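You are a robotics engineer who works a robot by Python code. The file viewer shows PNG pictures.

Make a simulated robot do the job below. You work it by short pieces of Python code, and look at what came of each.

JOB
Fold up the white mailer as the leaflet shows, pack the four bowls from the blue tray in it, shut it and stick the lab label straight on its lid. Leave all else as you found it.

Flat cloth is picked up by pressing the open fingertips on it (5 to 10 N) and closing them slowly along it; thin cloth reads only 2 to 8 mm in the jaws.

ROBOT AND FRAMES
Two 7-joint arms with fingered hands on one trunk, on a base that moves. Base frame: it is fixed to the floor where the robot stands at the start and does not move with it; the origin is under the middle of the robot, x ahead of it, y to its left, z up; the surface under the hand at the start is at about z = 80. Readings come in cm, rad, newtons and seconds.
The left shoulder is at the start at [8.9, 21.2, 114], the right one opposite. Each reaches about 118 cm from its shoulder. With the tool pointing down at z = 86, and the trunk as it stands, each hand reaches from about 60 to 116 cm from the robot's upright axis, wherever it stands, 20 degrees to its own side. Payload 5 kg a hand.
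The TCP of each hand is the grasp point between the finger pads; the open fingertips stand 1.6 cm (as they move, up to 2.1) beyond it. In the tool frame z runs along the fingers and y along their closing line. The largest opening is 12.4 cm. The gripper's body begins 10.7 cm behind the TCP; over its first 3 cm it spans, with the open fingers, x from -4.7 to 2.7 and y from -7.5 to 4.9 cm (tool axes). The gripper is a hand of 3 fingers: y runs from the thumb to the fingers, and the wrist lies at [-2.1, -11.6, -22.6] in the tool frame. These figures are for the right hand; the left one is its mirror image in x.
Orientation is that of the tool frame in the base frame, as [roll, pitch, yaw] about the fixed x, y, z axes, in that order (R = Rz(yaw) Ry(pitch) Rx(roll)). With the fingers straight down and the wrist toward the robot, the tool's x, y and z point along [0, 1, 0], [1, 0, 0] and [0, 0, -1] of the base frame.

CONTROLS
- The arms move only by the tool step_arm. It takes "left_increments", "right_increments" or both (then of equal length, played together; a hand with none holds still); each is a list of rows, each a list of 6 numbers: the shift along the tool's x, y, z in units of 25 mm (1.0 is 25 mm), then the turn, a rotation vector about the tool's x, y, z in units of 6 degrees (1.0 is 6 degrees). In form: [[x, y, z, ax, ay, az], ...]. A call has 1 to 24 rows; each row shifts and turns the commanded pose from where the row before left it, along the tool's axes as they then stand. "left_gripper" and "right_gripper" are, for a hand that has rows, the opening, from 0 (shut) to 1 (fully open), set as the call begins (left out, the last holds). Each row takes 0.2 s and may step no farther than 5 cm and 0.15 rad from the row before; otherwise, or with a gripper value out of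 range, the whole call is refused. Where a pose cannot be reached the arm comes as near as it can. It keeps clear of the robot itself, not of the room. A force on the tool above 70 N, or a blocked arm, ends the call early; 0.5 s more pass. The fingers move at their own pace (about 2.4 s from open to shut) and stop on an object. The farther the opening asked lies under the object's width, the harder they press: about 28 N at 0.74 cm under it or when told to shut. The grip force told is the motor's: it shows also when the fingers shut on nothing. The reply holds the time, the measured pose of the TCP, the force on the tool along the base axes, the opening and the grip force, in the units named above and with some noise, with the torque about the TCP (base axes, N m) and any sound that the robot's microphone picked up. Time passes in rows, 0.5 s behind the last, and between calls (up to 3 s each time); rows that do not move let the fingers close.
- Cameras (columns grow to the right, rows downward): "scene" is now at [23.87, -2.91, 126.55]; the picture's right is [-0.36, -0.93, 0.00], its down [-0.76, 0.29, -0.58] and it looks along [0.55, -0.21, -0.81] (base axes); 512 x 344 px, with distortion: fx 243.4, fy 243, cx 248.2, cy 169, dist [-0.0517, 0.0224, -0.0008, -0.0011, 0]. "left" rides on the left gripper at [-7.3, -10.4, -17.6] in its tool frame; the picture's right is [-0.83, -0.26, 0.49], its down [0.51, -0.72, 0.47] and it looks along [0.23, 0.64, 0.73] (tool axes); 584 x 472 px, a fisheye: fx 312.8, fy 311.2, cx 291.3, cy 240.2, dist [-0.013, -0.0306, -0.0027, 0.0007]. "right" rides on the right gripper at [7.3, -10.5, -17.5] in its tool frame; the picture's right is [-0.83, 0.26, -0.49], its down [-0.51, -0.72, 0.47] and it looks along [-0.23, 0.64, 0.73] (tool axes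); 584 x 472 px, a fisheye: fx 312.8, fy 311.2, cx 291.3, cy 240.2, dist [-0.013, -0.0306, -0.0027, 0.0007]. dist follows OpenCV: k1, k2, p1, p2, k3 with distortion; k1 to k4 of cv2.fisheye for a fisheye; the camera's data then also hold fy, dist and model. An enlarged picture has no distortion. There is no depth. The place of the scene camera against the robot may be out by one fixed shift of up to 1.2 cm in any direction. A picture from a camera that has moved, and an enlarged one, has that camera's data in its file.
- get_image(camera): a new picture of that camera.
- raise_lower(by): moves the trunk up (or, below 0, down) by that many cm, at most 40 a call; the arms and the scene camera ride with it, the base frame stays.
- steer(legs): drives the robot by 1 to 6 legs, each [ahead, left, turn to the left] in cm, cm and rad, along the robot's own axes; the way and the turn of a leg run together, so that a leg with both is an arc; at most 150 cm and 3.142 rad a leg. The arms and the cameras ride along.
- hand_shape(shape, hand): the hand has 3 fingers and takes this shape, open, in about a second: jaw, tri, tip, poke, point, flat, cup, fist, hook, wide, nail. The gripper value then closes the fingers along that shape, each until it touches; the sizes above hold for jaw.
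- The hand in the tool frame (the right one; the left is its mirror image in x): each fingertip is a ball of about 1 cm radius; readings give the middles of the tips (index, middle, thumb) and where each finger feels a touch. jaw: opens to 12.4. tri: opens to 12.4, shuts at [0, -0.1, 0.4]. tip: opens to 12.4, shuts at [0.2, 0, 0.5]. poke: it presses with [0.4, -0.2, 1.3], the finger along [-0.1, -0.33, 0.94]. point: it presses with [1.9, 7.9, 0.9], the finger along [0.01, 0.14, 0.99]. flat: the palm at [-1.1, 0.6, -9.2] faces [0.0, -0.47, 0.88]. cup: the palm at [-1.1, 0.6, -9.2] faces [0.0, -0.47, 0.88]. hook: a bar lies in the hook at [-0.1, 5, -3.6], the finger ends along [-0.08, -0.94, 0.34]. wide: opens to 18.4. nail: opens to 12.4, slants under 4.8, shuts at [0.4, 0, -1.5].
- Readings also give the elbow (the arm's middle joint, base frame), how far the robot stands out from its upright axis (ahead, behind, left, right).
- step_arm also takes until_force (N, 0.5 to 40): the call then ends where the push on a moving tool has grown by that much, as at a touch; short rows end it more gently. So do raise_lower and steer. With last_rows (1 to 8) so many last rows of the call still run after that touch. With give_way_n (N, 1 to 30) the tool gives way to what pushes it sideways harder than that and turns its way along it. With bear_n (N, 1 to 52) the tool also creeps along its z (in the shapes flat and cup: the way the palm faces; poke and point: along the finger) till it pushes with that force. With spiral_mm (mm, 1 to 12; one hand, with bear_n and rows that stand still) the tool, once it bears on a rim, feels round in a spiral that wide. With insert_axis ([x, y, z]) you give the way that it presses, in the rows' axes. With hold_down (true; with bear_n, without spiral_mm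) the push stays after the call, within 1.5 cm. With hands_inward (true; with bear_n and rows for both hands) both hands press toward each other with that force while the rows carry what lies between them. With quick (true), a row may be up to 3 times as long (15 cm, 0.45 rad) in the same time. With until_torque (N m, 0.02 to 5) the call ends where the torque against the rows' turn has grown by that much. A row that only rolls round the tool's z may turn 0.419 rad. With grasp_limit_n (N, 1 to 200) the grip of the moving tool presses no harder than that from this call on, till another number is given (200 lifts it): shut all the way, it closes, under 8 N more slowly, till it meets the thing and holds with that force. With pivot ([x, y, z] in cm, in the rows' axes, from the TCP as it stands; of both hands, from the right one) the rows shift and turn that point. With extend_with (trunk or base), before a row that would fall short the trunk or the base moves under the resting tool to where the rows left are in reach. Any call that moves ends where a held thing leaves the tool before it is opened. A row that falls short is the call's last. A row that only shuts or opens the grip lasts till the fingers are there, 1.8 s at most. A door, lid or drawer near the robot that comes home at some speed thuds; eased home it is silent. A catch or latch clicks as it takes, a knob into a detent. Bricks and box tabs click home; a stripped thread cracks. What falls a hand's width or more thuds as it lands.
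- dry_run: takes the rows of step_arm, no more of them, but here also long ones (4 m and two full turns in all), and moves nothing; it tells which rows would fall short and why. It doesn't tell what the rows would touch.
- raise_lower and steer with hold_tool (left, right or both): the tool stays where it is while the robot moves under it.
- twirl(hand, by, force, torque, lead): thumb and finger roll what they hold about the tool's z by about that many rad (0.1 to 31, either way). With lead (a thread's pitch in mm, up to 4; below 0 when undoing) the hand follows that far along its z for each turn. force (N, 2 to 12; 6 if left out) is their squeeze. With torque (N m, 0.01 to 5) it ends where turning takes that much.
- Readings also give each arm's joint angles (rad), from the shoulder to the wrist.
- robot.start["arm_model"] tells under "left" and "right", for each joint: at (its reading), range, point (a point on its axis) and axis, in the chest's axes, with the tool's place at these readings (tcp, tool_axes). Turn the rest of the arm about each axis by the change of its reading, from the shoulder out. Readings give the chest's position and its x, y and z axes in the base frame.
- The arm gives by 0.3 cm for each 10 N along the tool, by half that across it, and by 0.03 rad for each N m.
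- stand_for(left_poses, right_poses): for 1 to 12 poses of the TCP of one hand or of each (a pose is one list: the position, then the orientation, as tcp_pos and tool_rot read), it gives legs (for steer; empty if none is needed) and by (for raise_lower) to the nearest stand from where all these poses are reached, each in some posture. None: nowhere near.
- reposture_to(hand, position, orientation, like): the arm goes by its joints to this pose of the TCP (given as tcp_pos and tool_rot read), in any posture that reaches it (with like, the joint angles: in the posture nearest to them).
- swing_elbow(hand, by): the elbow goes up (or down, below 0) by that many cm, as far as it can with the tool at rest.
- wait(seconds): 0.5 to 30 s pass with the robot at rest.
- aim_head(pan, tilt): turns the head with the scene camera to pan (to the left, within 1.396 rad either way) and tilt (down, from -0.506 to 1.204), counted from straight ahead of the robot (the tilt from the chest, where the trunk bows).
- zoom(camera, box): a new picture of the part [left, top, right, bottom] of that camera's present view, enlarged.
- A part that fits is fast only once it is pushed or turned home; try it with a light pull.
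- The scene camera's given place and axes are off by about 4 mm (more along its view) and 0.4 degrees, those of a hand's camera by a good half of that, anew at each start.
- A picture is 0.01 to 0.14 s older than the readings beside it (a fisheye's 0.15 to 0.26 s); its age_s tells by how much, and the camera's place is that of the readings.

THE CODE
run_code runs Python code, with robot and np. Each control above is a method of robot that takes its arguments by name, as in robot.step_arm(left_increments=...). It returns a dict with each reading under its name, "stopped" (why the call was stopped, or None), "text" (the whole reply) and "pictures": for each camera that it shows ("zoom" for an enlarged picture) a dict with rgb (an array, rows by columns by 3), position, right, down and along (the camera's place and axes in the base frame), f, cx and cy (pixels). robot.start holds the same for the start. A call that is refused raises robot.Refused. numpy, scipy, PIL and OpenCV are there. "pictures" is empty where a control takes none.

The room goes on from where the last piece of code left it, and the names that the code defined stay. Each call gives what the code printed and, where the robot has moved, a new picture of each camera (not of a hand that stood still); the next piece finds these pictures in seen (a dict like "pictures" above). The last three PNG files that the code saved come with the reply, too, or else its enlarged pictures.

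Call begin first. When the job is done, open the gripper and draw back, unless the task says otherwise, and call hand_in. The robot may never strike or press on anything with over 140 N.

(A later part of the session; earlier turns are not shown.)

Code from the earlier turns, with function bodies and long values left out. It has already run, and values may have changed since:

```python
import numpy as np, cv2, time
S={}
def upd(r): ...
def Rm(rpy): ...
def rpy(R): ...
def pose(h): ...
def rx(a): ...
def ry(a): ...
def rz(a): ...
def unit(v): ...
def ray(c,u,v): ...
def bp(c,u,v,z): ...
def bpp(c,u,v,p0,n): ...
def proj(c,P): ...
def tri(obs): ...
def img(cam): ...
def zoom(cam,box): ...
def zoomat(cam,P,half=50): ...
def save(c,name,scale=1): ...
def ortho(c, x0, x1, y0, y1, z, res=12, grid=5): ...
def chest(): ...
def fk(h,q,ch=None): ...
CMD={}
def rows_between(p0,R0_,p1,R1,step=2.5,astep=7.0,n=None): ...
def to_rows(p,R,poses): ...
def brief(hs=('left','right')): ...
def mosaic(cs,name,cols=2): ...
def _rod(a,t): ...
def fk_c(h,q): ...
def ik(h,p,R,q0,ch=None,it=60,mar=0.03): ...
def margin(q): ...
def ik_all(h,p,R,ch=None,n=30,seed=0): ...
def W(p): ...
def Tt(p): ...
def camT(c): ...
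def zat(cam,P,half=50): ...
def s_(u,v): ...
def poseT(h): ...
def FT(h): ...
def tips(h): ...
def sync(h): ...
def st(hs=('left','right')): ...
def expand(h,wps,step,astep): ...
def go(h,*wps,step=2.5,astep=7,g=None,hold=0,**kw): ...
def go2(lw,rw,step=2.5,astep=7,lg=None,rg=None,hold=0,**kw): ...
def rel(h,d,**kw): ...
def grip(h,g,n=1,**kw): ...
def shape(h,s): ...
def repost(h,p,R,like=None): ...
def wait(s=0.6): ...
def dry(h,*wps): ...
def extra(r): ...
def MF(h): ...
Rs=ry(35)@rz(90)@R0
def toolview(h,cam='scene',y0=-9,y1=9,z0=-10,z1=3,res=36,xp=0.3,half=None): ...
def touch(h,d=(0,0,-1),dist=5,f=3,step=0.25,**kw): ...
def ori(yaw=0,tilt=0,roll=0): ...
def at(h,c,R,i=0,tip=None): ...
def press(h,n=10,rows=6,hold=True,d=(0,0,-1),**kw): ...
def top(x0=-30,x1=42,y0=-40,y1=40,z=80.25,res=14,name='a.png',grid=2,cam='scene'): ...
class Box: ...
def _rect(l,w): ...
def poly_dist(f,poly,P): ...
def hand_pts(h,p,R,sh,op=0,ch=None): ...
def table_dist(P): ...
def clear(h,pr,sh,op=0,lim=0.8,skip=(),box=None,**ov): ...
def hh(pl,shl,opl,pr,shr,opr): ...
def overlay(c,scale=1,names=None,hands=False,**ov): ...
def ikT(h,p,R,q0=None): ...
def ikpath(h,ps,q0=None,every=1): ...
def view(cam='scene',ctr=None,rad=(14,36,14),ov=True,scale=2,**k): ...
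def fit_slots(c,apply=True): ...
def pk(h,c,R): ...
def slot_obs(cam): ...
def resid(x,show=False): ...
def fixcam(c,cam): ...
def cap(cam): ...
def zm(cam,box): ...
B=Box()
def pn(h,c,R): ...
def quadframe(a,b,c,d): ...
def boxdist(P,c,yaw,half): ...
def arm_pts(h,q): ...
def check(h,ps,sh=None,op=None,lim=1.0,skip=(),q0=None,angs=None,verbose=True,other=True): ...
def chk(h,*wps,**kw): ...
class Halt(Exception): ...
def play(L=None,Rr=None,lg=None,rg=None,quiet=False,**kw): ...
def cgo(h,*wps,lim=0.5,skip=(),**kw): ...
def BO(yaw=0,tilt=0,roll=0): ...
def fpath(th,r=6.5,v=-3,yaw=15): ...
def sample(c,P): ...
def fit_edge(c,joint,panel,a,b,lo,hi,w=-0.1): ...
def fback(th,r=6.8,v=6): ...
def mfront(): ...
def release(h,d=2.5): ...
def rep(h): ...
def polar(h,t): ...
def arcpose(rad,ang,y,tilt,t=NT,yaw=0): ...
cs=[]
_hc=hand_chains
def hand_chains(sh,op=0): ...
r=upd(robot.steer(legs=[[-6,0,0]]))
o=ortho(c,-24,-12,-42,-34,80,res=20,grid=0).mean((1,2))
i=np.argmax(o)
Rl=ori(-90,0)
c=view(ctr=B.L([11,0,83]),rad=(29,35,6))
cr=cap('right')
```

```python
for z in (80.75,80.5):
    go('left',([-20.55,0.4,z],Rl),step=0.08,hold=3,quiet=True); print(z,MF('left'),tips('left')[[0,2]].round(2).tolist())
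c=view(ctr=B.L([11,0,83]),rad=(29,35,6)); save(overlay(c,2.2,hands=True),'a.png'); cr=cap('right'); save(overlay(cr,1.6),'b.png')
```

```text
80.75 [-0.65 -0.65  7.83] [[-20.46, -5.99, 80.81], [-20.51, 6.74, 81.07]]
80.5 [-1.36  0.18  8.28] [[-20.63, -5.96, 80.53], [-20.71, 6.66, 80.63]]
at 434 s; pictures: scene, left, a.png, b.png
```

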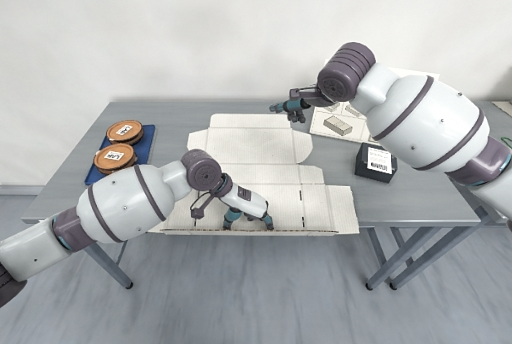

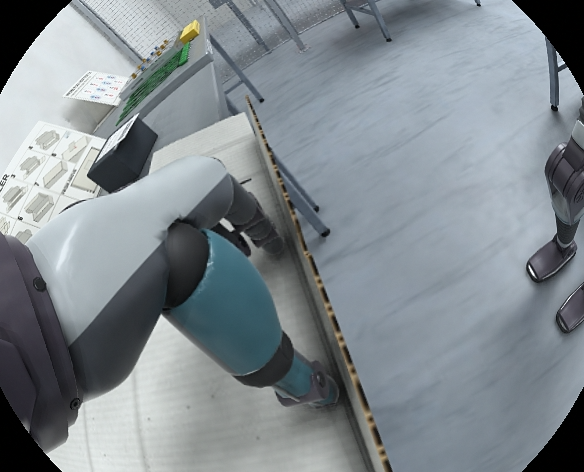

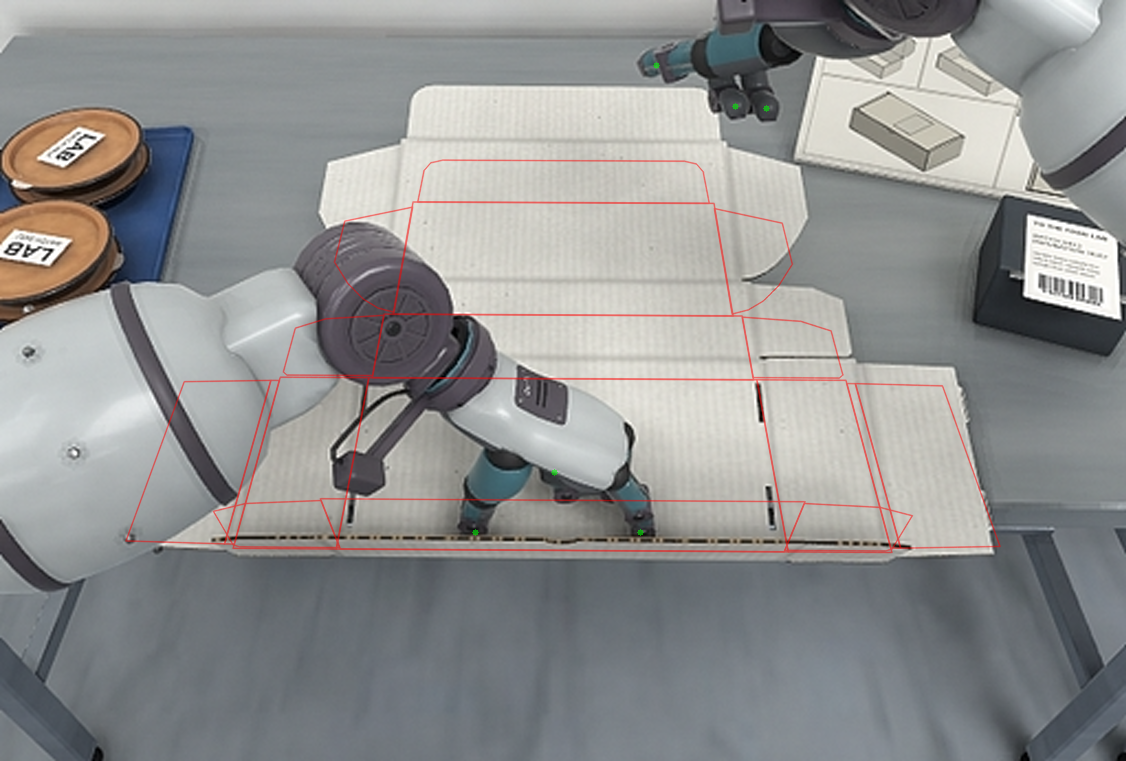

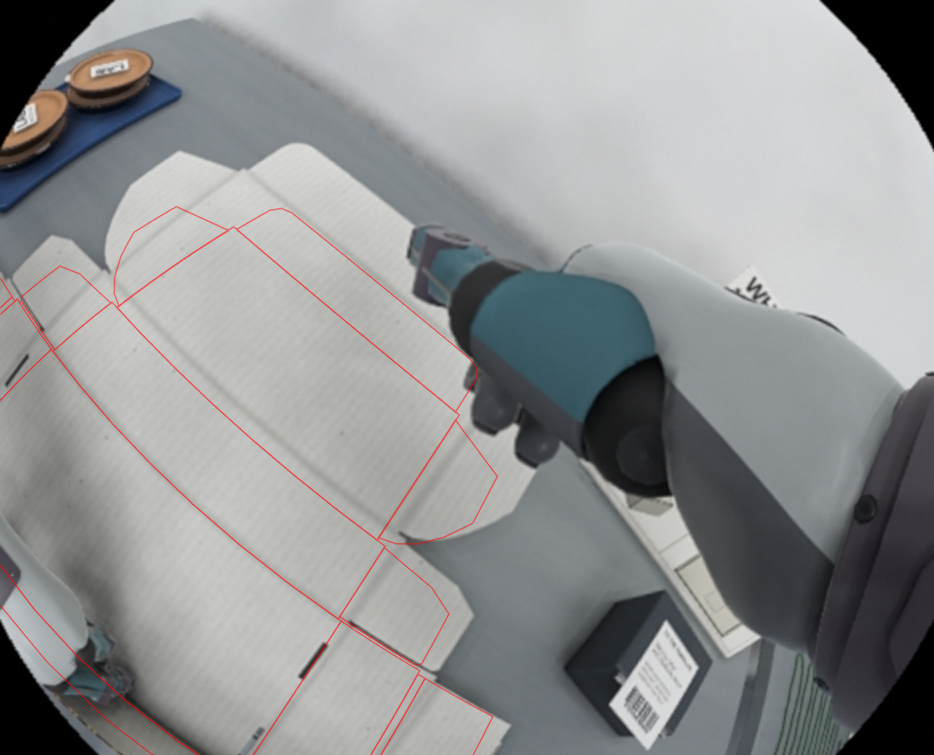

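```python
P1,e=tri([(c,401/2.2,140/2.2),(cr,246/1.6,169/1.6)]); print(P1,e)
# far edge: on the scene ray, 7.3 cm beyond the tuck crease
o,d=ray(c,560/2.2,86.5/2.2); ts=np.linspace(80,130,2000); Pp=o+ts[:,None]*d
dd=np.hypot(Pp[:,0]-P1[0],Pp[:,2]-P1[2]); ok=np.where(np.diff(np.sign(dd-7.3))!=0)[0]; print(Pp[ok])
E=Pp[ok[-1]]
HK=np.array([1.14,1.83,-3.5]); print(S['right_fingertips'])
Rh=ori(0,5)
w1=at('right',[E[0]+3,-2,E[2]+5],Rh,tip=HK); w2=at('right',[E[0]+3,-2,E[2]-2.6],Rh,tip=HK); w3=at('right',[E[0]-2.2,-2,E[2]-2.6],Rh,tip=HK)
chk('right',(CMD['right'][0]+[8,4,0],Rh),w1,w2,w3); dry('right',w1,w2,w3)
```

```text
[19.18 15.94 88.21] [0.04, 0.04]
[[17.68  0.01 95.36]
 [26.3  -0.04 89.77]]
[[1.11, 1.93, -3.51], [-1.4, 2.15, -2.86], [6.18, 5.82, -5.12]]
right n 22 minmargin 0.38 q [ 1.47  0.18 -1.07  0.86  0.5  -0.94  0.72] {}
every row is in reach
right fingertips at the last pose, as now bent (base frame): [[81.5, -8.9, 87.2], [80.9, -11.4, 86.7], [86.9, -5.5, 89.2]]
at 434 s; pictures: scene
```

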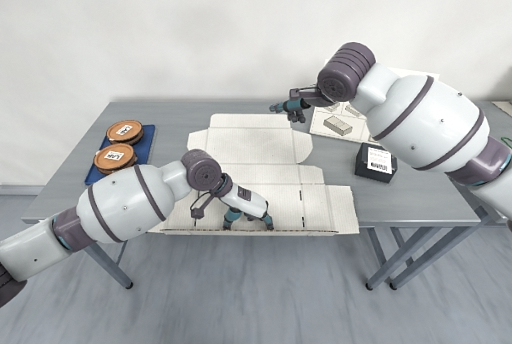

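```python
w3=at('right',[E[0]-2.7,-2,E[2]-2.4],Rh,tip=HK)
go('right',(CMD['right'][0]+[8,4,0],Rh),w1,quiet=True); go('right',w2,w3,step=1,quiet=True); st()
i1=cap('right')
go('left',([-20.5,0.4,82.6],Rl),step=0.12,hold=3,quiet=True); print(S.get('right_touch'),MF('right'),MF('left'))
sync('left')
c=view(ctr=B.L([11,0,83]),rad=(29,35,6)); fit_slots(c); B.a['back']=12;B.a['lid']=4; save(overlay(c,2.2,hands=True),'a.png'); mosaic([i1,cap('right')],'b.png')
```

```text
L p [-20.53   0.18  81.07] F [-2.46  0.58  9.1 ] op 10.72 g 0.2 dcmd [-0.02  0.22 -0.57] 0.3deg mar 0.64 el [-44.  48. 102.]
R p [22.31 -3.14 83.95] F [ 0.83 -0.22 -0.2 ] op 2.41 g 0.0 dcmd [-0.23  0.   -0.23] 0.1deg mar 0.59 el [-30. -27. 108.]
[[0.99, 1.76, -4.45], None, None] [ 0.21 -0.18 -0.2 ] [0.01 0.21 0.22]
slots 3 o [-13.31  -0.06] yaw -0.07 res 0.5
at 446 s; pictures: scene, right, left, a.png, b.png
```

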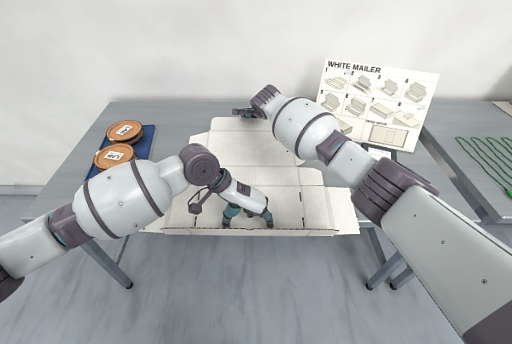

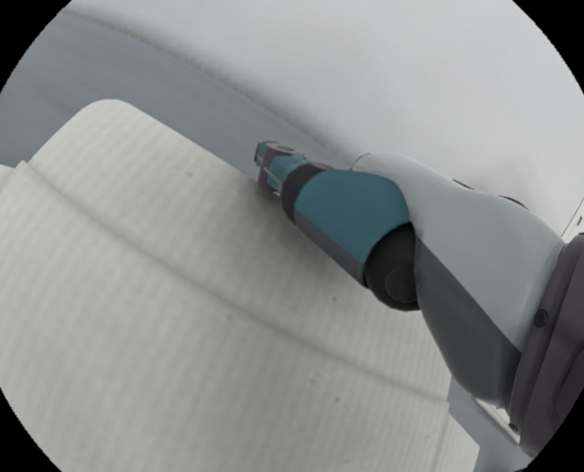

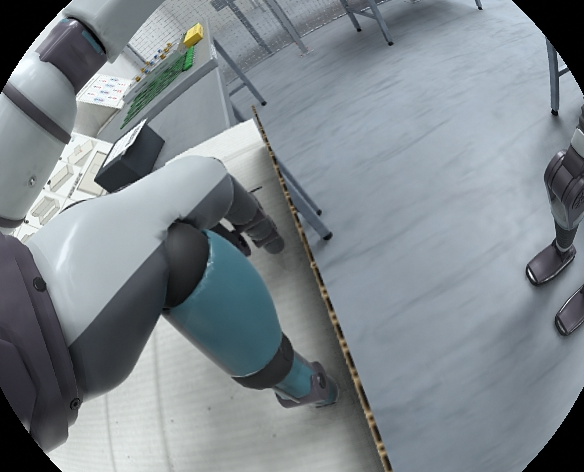

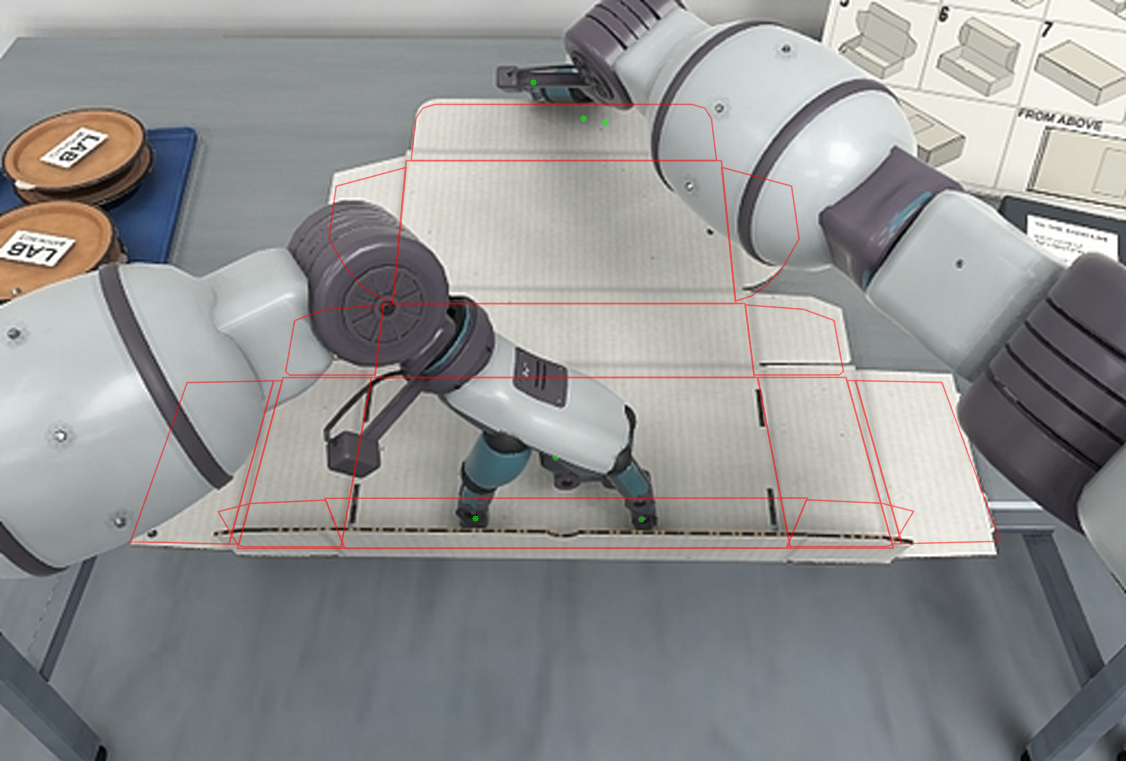

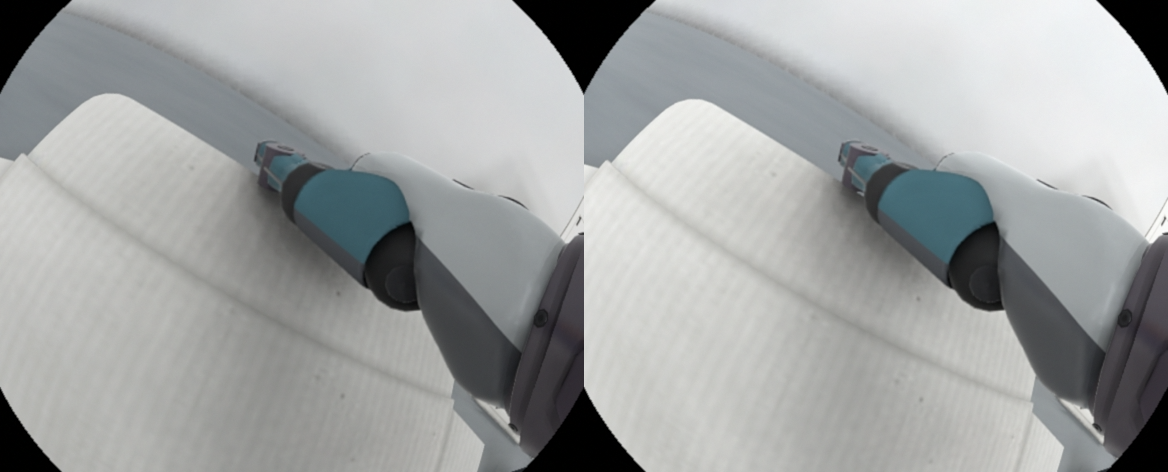

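```python
B.o[:2]=[-13.6,0.0]; B.yaw=-0.5
go('left',([-18,3,85],Rl),([-13,7,87],Rl),quiet=True); shape('left','jaw'); 
go('left',(B.L([2.5,7,84.5]),BO(-90,0)),g=1,quiet=True)
go('left',(B.L([2.5,7,82.3]),BO(-90,0)),step=0.3,quiet=True); press('left',18)
grip('right',0.6,n=3,quiet=True); print(S.get('right_touch'),MF('right'))
c=view(ctr=B.L([11,0,83]),rad=(29,35,6)); fit_slots(c); B.a['back']=10;B.a['lid']=6;B.a['tuck']=2; save(overlay(c,2.2,hands=True),'a.png'); save(overlay(cap('right'),1.5),'b.png')
```

```text
>> right_touch: [[1.05, 1.7, -4.43], -, -]
   >> left_still pressing with: 18
   >> left_touch: [-, [1.06, 7.39, 1.47], [-0.02, -7.38, 1.1]]
   >> right_touch: [[1.11, 1.72, -4.31], -, -]
[[1.17, 1.62, -4.29], None, None] [ 0.44 -0.2  -0.98]
slots 3 o [-13.99  -0.4 ] yaw -0.31 res 0.9
at 454 s; pictures: scene, left, a.png, b.png
```

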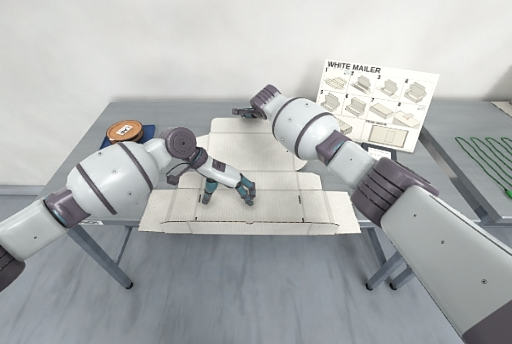

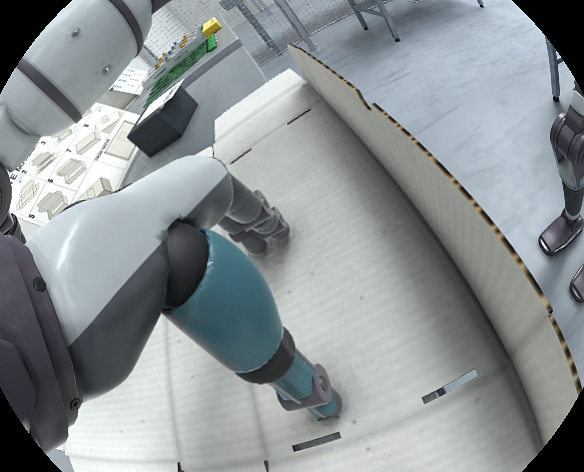

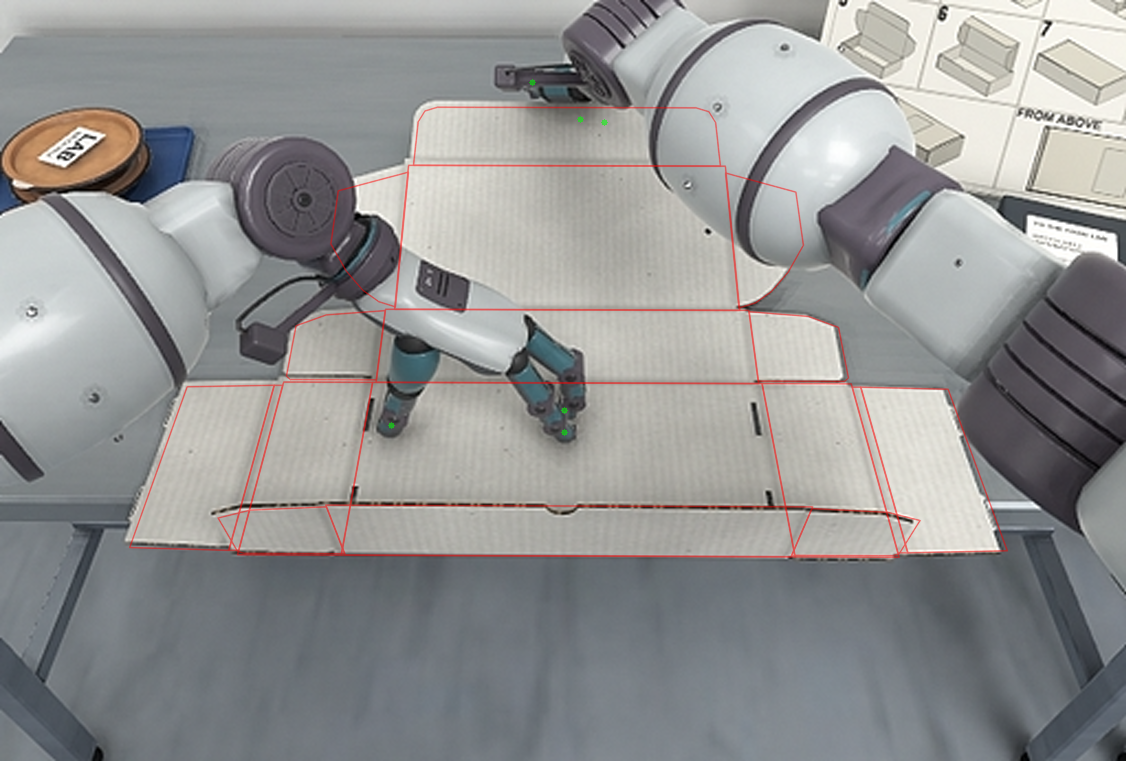

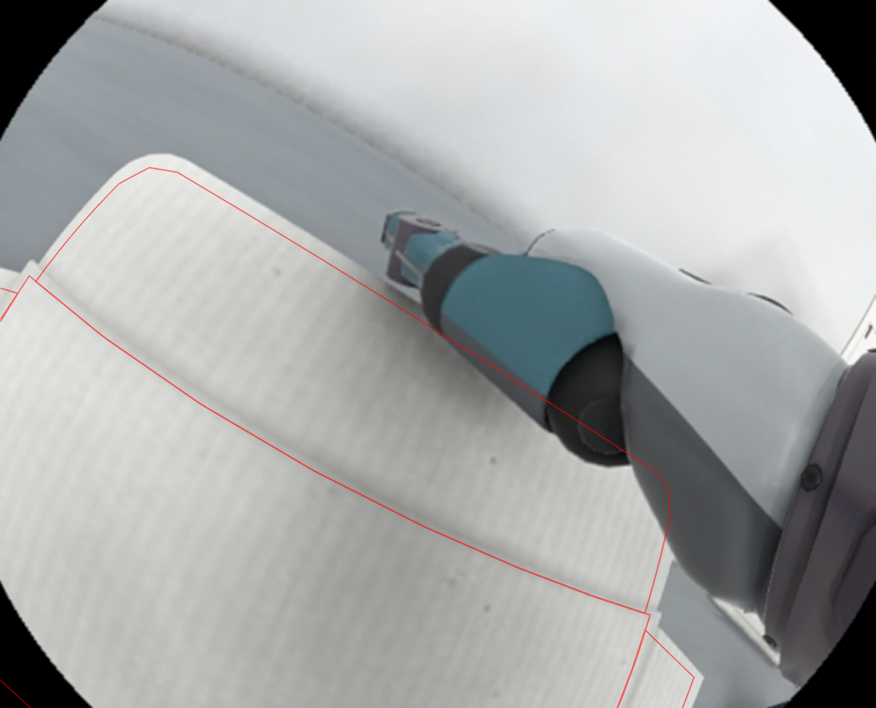

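```python
src=open('lib6.py').read().replace("    a=P-P.mean(0)","""    if len(P)>2:
        import itertools
        best=None
        for n in range(len(P),1,-1):
            for I in itertools.combinations(range(len(P)),n):
                I=list(I); dP=np.linalg.norm(P[I][:,None]-P[I][None],axis=-1); dQ=np.linalg.norm(Q[I][:,None]-Q[I][None],axis=-1)
                e=np.abs(dP-dQ).max()
                if e<0.2 and (best is None or (n==best[0] and dP.max()>best[1])): best=(n,dP.max(),I)
            if best: break
        if best: P=P[best[2]];Q=Q[best[2]]
    a=P-P.mean(0)""")
open('lib6.py','w').write(src); exec(src)
B.o[:2]=[-13.8,0]; fit_slots(c); fit_slots(cap('left'),False)
def bang(a): return dict(back=a,lid=min(0.7*a,25),tuck=min(0.17*a,5))
def bpath(a,u=4.6,y=-2,tilt=5):
    return at('right',B.pt('tuck',u,y,-1.2,**bang(a)),BO(0,tilt),tip=HK)
print(CMD['right'][0],bpath(10)[0])
aa=list(range(12,134,3))
q,w=check('right',[bpath(a) for a in aa[:17]],angs=[bang(a) for a in aa[:17]],lim=2)
q,w=check('right',[bpath(a) for a in aa[17:]],angs=[bang(a) for a in aa[17:]],q0=q,other=False,lim=2)
for a in (50,60,70): print(a,clear('left',CMD['left'],'jaw',12,lim=3,skip=('base','outL'),**bang(a)))
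```

```text
slots 2 o [-13.79   0.09] yaw -0.95 res 0.01
slots 2 o [-13.74  -0.09] yaw -1.07 res 0.07
[22.09 -3.14 83.72] [21.16 -3.63 83.05]
right n 17 minmargin 0.39 q [ 1.44  0.5  -0.98  1.86  0.54 -1.62  1.  ] {'index-tuck': (0.1, 0, '15/15'), 'middle-tuck': (0.4, 16, '17/17'), 'thumb-tuck': (-0.5, 4, '14/19'), 'palm2-tuck': (1.5, 10, '0/13'), 'palm1-tuck': (1.7, 8, '0/13')}
right n 24 minmargin 0.03 q [ 1.05  0.62 -1.2   2.48  0.16 -1.88  1.33] {'index-tuck': (0.1, 0, '15/15'), 'middle-tuck': (-0.4, 23, '17/17'), 'thumb-tuck': (0.6, 0, '11/19'), 'palm2-tuck': (2.0, 0, '0/13'), 'middle-lid': (1.3, 23, '13/17'), 'IKFAIL': (0, 23)}
50 ['index-table 0.3', 'middle-table 0.4', 'thumb-table 0.1']
60 ['index-table 0.3', 'middle-table 0.4', 'thumb-table 0.1']
70 ['index-table 0.3', 'middle-table 0.4', 'thumb-table 0.1', 'wrist[8/9]-lid 0.4', 'wrist[9/9]-tuck 0.6', 'wrist[8/9]-dustL 0.1']
at 454 s; pictures: none, as the robot has not moved
```

```python
def bpath(a,u=None,y=-2,tilt=None):
    if tilt is None: tilt=np.interp(a,[10,25,45,70,100],[8,22,22,10,0])
    if u is None: u=np.interp(a,[10,30,60],[5.2,5.0,4.6])
    return at('right',B.pt('tuck',u,y,-1.15,**bang(a)),BO(0,tilt),tip=HK)
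aa=list(range(12,61,2))
q,w=check('right',[bpath(a) for a in aa],angs=[bang(a) for a in aa],lim=1.5)
for seg in (aa[:8],aa[8:16],aa[16:]):
    go('right',*[bpath(a) for a in seg],step=1.2,hold=3,quiet=True); print(seg[-1],MF('right'),S.get('right_touch'))
    if not S.get('right_touch'): break
B.a.update(bang(seg[-1]))
c=view(ctr=B.L([5,0,88]),rad=(16,35,22)); fit_slots(c); save(overlay(c,2.2,hands=True),'a.png'); save(overlay(cap('right'),1.5),'b.png')
```

```text
right n 25 minmargin 0.47 q [ 1.38  0.52 -0.99  1.93  0.35 -1.54  1.04] {'index-tuck': (0.1, 24, '15/15'), 'middle-tuck': (0.4, 24, '17/17'), 'thumb-tuck': (-0.2, 10, '14/19')}
26 [ 1.38 -0.48 -0.68] [[1.05, 1.5, -4.31], None, None]
42 [ 1.38 -0.18  0.22] [[1.0, 1.18, -4.1], None, [5.19, 2.43, -5.9]]
60 [ 1.35 -0.32  0.04] [[1.53, 0.78, -3.31], None, None]
slots 2 o [-13.75   0.1 ] yaw -0.94 res 0.01
at 465 s; pictures: scene, right, left, a.png, b.png
```

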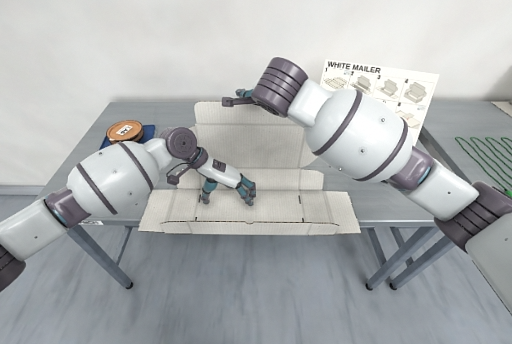

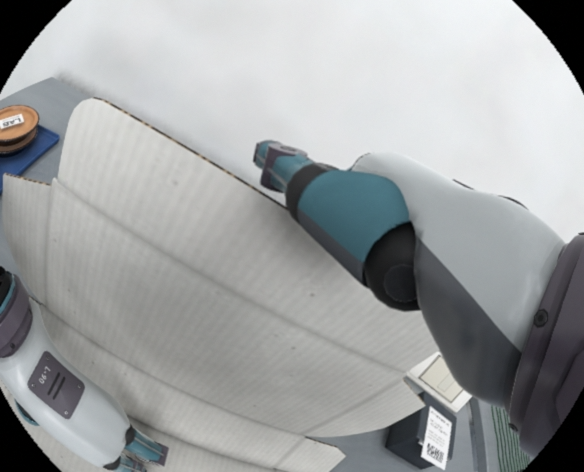

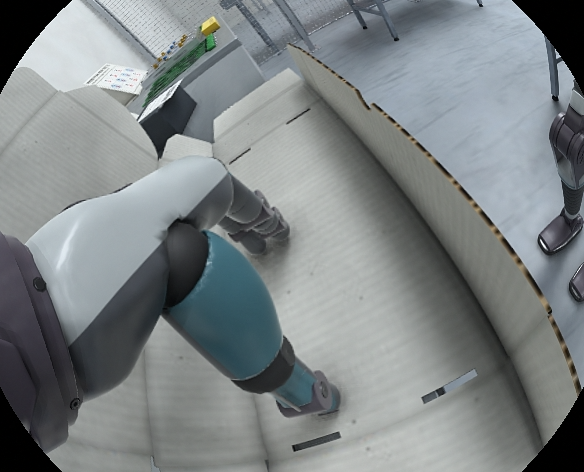

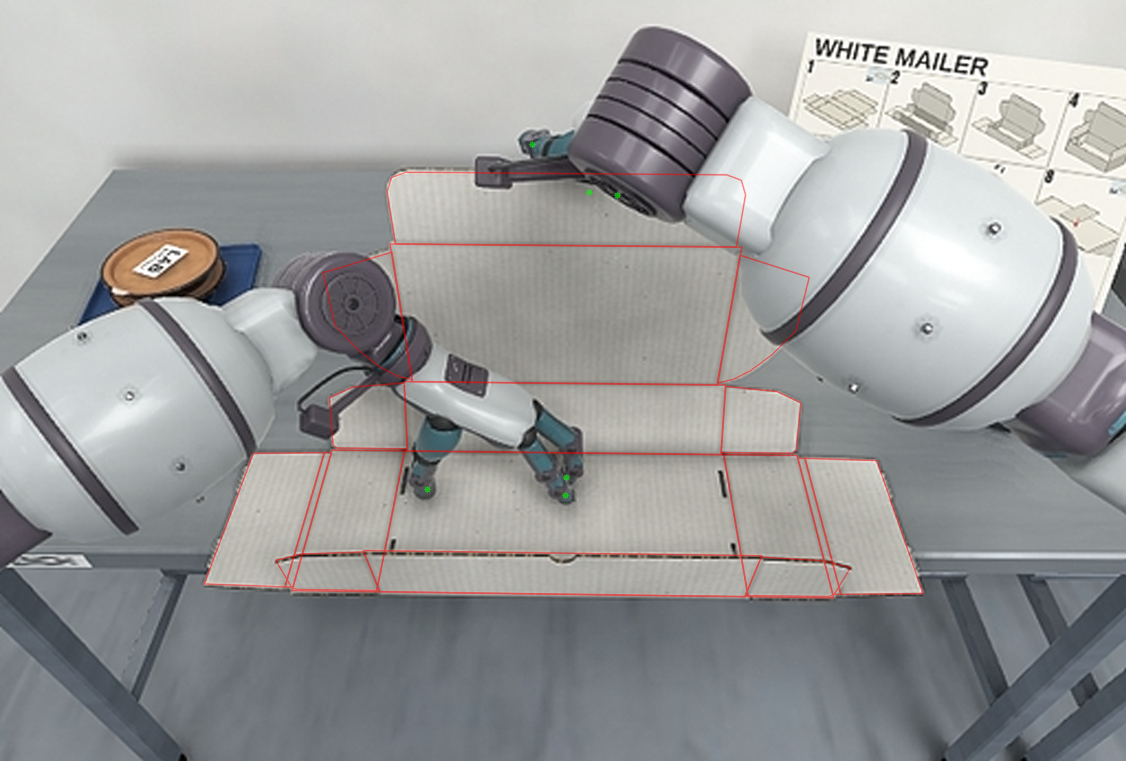

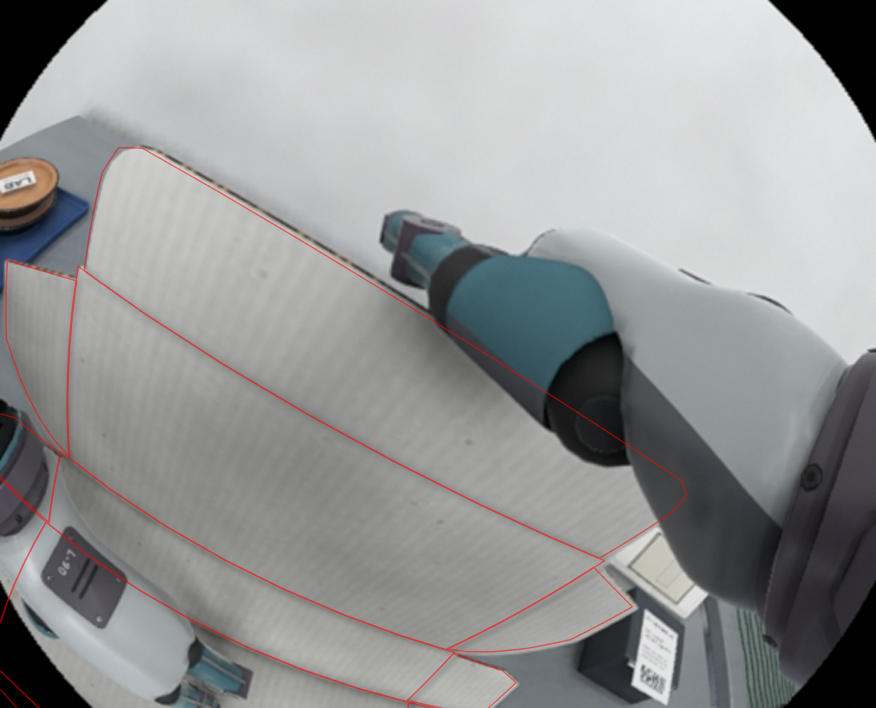

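```python
def bang2(a,rest):   # unloading from the elastic state
    f=np.clip((a-rest)/33,0,1); return dict(back=a,lid=3+22*f,tuck=1+4*f)
def bp2(an,u=4.6,y=-2,tilt=15,w=-1.15): return at('right',B.pt('tuck',u,y,w,**an),BO(0,tilt),tip=HK)
go('right',*[bp2(bang2(a,27),u=5.0,tilt=np.interp(a,[27,60],[20,15])) for a in range(58,26,-2)],step=1.5,hold=3,quiet=True); print(MF('right'),S.get('right_touch'))
go('right',bp2(bang2(27,27),u=5.0,tilt=20,w=-2.5),step=0.7,hold=3,quiet=True); print(MF('right'),S.get('right_touch'))
B.a.update(back=24,lid=2,tuck=1)
for yaw in (0,-15,-30):
    pr=(B.L([2.0,29.5,81.8]),BO(yaw,0)); out=set()
    for a in range(60,136,5):
        out|=set(x.split(' ')[0]+str(a) for x in clear('left',pr,'jaw',8,lim=1.5,skip=('base','outL','innL','spineL'),**bang(a)) if 'table' not in x)
    print(yaw,out,[B.loc(t).round(1) for t in (np.array([[-0.8,4.9,.5],[1.6,4.9,.5],[0,-5,.4]])@pr[1].T+pr[0])])
save(overlay(cap('right'),1.5),'b.png')
```

```text
[-0.07  0.06  0.1 ] [None, None, [5.42, 3.41, -5.29]]
[ 0.1  -0.12 -0.04] None
0 set() [array([ 6.9, 28.7, 81.3]), array([ 6.9, 31.1, 81.3]), array([-3. , 29.5, 81.4])]
-15 {'index[8/16]-earBL100', 'index[10/16]-earBL105', 'index[8/16]-earBL95', 'index[13/16]-earBL120', 'index[15/16]-earBL130', 'index[11/16]-earBL110', 'index[13/16]-earBL115', 'index[13/16]-earBL125', 'index[15/16]-earBL135', 'index[8/16]-earBL90'} [array([ 6.5, 27.5, 81.3]), array([ 7.1, 29.8, 81.3]), array([-2.8, 30.8, 81.4])]
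-30 {'index[13/16]-earBL135', 'index[8/16]-earBL100', 'index[8/16]-earBL95', 'middle[8/16]-earBL85', 'index[11/16]-earBL115', 'middle[8/16]-earBL90', 'index[13/16]-earBL125', 'index[13/16]-earBL130', 'index[8/16]-earBL105', 'index[8/16]-earBL90', 'index[12/16]-earBL120', 'index[10/16]-earBL110', 'index[13/16]-earBL85'} [array([ 5.8, 26.4, 81.3]), array([ 7. , 28.4, 81.3]), array([-2.3, 32. , 81.4])]
at 477 s; pictures: scene, right, b.png
```

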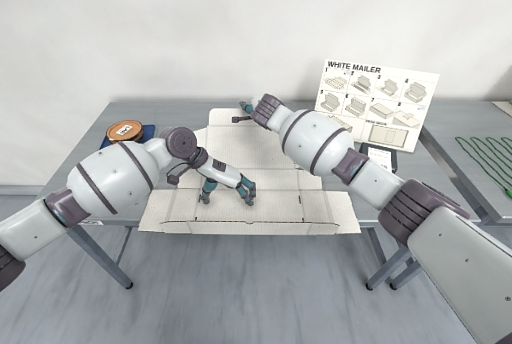

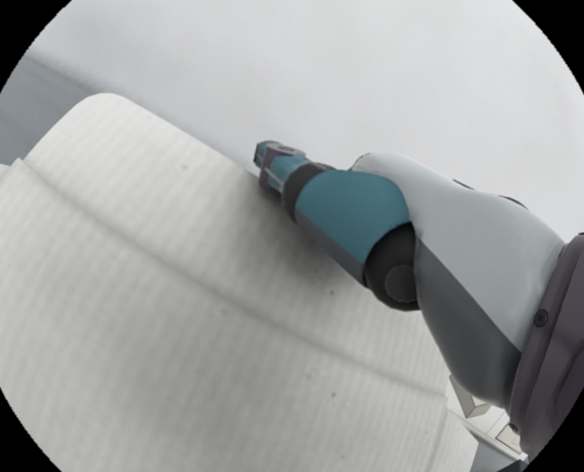

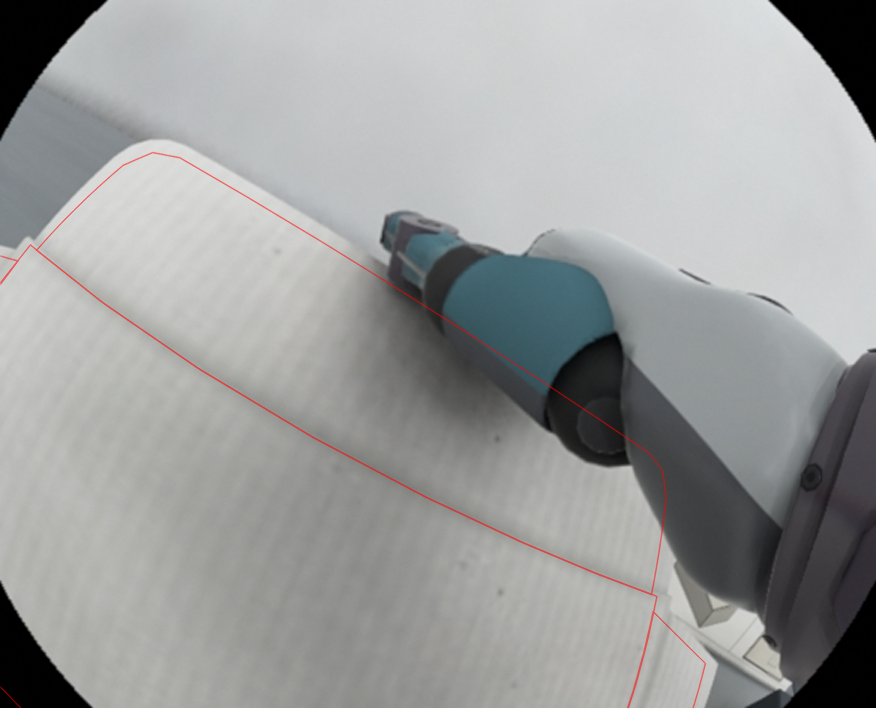

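```python
B.a.update(back=25,lid=3,tuck=1)
release('left',3)
cgo('left',(B.L([2,16,92]),BO(-70,0)),(B.L([2,29.5,90]),BO(0,0)),(B.L([2.0,29.5,83]),BO(0,0)),g=0.65,lim=0.3,quiet=True); wait(0.5)
press('left',18); st()
go('right',bp2(bang2(27,27),u=5.0,y=8,tilt=20,w=-2.8),step=1.5,quiet=True)
def bang3(a): return bang2(a,27) if a<60 else bang(a)
def bp3(a):
    return bp2(bang3(a),u=np.interp(a,[27,60,100,130],[5,4.6,4.0,3.5]),y=8,tilt=np.interp(a,[27,60,90,120],[20,15,10,10]))
aa=list(range(27,132,2))
q,w=check('right',[bp3(a) for a in aa],angs=[bang3(a) for a in aa],lim=1.5)
ikpath('right',[bp3(a) for a in aa],every=10)
c=view(ctr=B.L([5,0,88]),rad=(16,35,22)); fit_slots(c); save(overlay(c,2.2,hands=True),'a.png')
```

```text
>> left_still pressing with: 18
   >> left_touch: [[-1.32, 5.3, 1.57], [1.18, 4.91, 1.55], [-0.54, -5.8, 1.52]]
L p [-11.08  29.54  81.64] F [ 0.11  0.57 19.5 ] op 8.09 g 0.0 dcmd [0. 0. 0.] 0.0deg mar 0.54 el [-56.  61. 107.]
R p [20.92 -3.61 88.48] F [-0.91 -0.13  0.  ] op 2.36 g 0.1 dcmd [-0.1   0.01 -0.02] 0.2deg mar 0.71 el [-33. -32. 105.]
right n 53 minmargin 0.03 q [ 1.16  0.4  -1.37  2.35  0.03 -1.96  1.4 ] {'index-tuck': (0.1, 52, '15/15'), 'middle-tuck': (-0.4, 52, '17/17'), 'thumb-tuck': (-0.3, 6, '14/19'), 'middle-lid': (0.5, 52, '14/17'), 'index-lid': (1.3, 52, '12/15')}
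0 True m0.55 [ 1.4   0.15 -1.07  1.12  0.1  -1.01  1.02] el [-31. -25. 105.] wr [  2.   5. 107.]
10 True m0.61 [ 1.41  0.26 -1.02  1.56  0.2  -1.39  1.  ] el [-32. -31. 106.] wr [ -8.   5. 119.]
20 True m0.31 [ 1.37  0.32 -1.01  1.91  0.25 -1.69  1.06] el [-33. -33. 105.] wr [-20.   5. 124.]
30 True m0.13 [ 1.31  0.32 -1.03  2.11  0.25 -1.88  1.13] el [-35. -33. 103.] wr [-29.   5. 124.]
40 True m0.03 [ 1.22  0.34 -1.12  2.28  0.16 -1.98  1.22] el [-38. -34.  99.] wr [-37.   5. 120.]
50 True m0.04 [ 1.18  0.39 -1.34  2.35  0.07 -1.97  1.39] el [-40. -36.  98.] wr [-44.   5. 113.]
52 True m0.05 [ 1.16  0.4  -1.37  2.35  0.03 -1.96  1.4 ] el [-41. -36.  97.] wr [-45.   5. 111.]
slots 2 o [-13.81   0.11] yaw -0.99 res 0.0
at 489 s; pictures: scene, right, left, a.png
```

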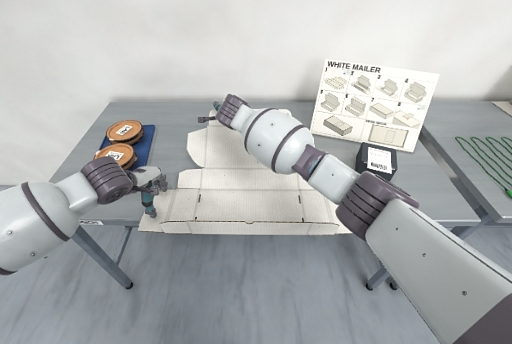

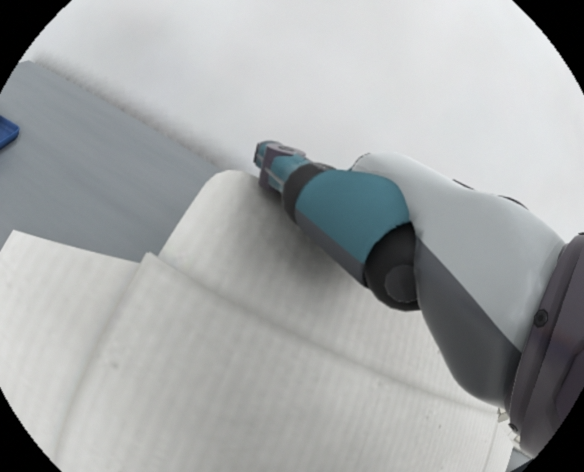

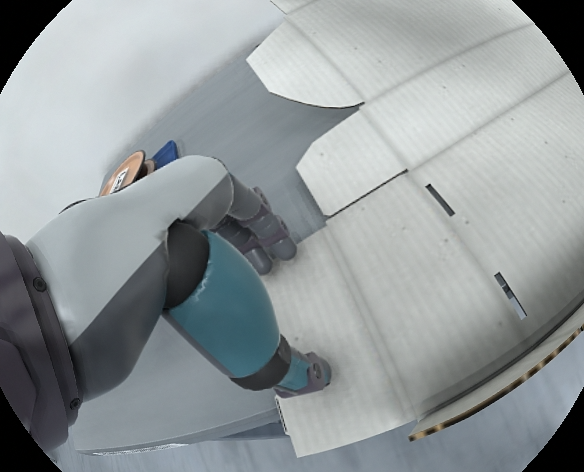

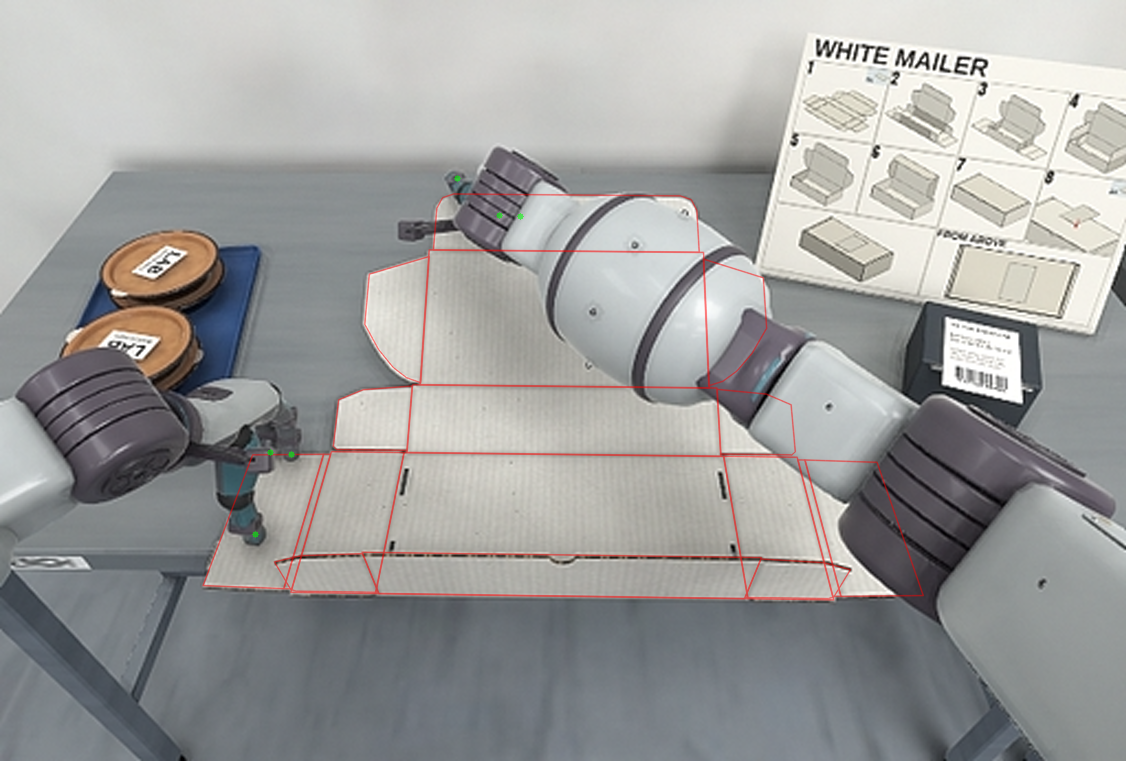

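```python
r=upd(robot.swing_elbow(hand='right',by=12)); extra(r); st('right')
def bp3(a):
    an=bang3(a)
    return at('right',B.pt('tuck',np.interp(a,[27,60,100,130],[5,4.6,4.0,3.5]),8,np.interp(a,[90,130],[-1.15,-1.6]),**an),BO(np.interp(a,[55,100],[0,30]),np.interp(a,[27,60,90,120],[20,15,10,12])),tip=HK)
q,w=check('right',[bp3(a) for a in aa],angs=[bang3(a) for a in aa],lim=1.5)
ikpath('right',[bp3(a) for a in aa],every=10)
if 'IKFAIL' not in w and not any('OTHER' in k for k in w):
    for seg in (range(27,61,2),range(61,86,2),range(87,112,2)):
        go('right',*[bp3(a) for a in seg],step=1.5,hold=3,quiet=True); print(seg[-1],MF('right'),S.get('right_touch'),S['right_joint angles'])
        if not S.get('right_touch'): break
    B.a.update(bang3(seg[-1]))
    c=view(ctr=B.L([0,0,88]),rad=(16,35,22)); save(overlay(c,2.2,hands=True),'a.png'); save(overlay(cap('left'),1.5),'b.png')
```

```text
>> left_still pressing with: 18
   >> left_touch: [-, [1.13, 4.87, 1.64], [-0.48, -5.93, 1.56]]
R p [21.25  6.41 88.5 ] F [-0.38  1.03  0.9 ] op 2.36 g 0.0 dcmd [-0.11 -0.02 -0.3 ] 0.3deg mar 0.59 el [-26. -26. 118.]
right n 53 minmargin 0.12 q [ 1.69  0.62 -1.82  2.4   0.26 -1.31  1.49] {'index-tuck': (0.1, 32, '15/15'), 'middle-tuck': (0.5, 14, '17/17'), 'thumb-tuck': (-0.3, 6, '14/19'), 'middle-lid': (0.9, 52, '14/17')}
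0 True m0.61 [ 1.74  0.21 -1.71  1.13  0.42 -0.92  1.46] el [-26. -28. 118.] wr [  2.   5. 107.]
10 True m0.77 [ 1.87  0.37 -1.67  1.57  0.54 -1.22  1.47] el [-27. -35. 125.] wr [ -8.   5. 119.]
20 True m0.59 [ 1.92  0.49 -1.65  1.92  0.62 -1.32  1.46] el [-29. -41. 127.] wr [-19.   3. 124.]
30 True m0.38 [ 1.92  0.59 -1.66  2.13  0.68 -1.24  1.36] el [-31. -45. 127.] wr [-26.  -1. 124.]
40 True m0.21 [ 1.85  0.64 -1.71  2.3   0.55 -1.21  1.37] el [-33. -47. 124.] wr [-34.  -3. 120.]
50 True m0.12 [ 1.72  0.62 -1.8   2.39  0.31 -1.3   1.47] el [-33. -46. 119.] wr [-40.  -3. 113.]
52 True m0.12 [ 1.69  0.62 -1.82  2.4   0.26 -1.31  1.49] el [-34. -46. 117.] wr [-41.  -3. 111.]
59 [ 1.13 -0.25  0.3 ] [[1.41, 0.83, -3.53], None, [5.04, 2.14, -6.06]] [1.916, 0.442, -1.656, 1.813, 0.592, -1.339, 1.504]
85 [0.89 0.26 0.27] [[1.58, 0.76, -3.05], None, None] [1.92, 0.583, -1.653, 2.119, 0.67, -1.255, 1.379]
111 [ 0.19 -0.54  0.43] [[1.66, 0.81, -3.09], None, None] [1.829, 0.637, -1.724, 2.327, 0.511, -1.232, 1.389]
at 506 s; pictures: scene, right, a.png, b.png
```

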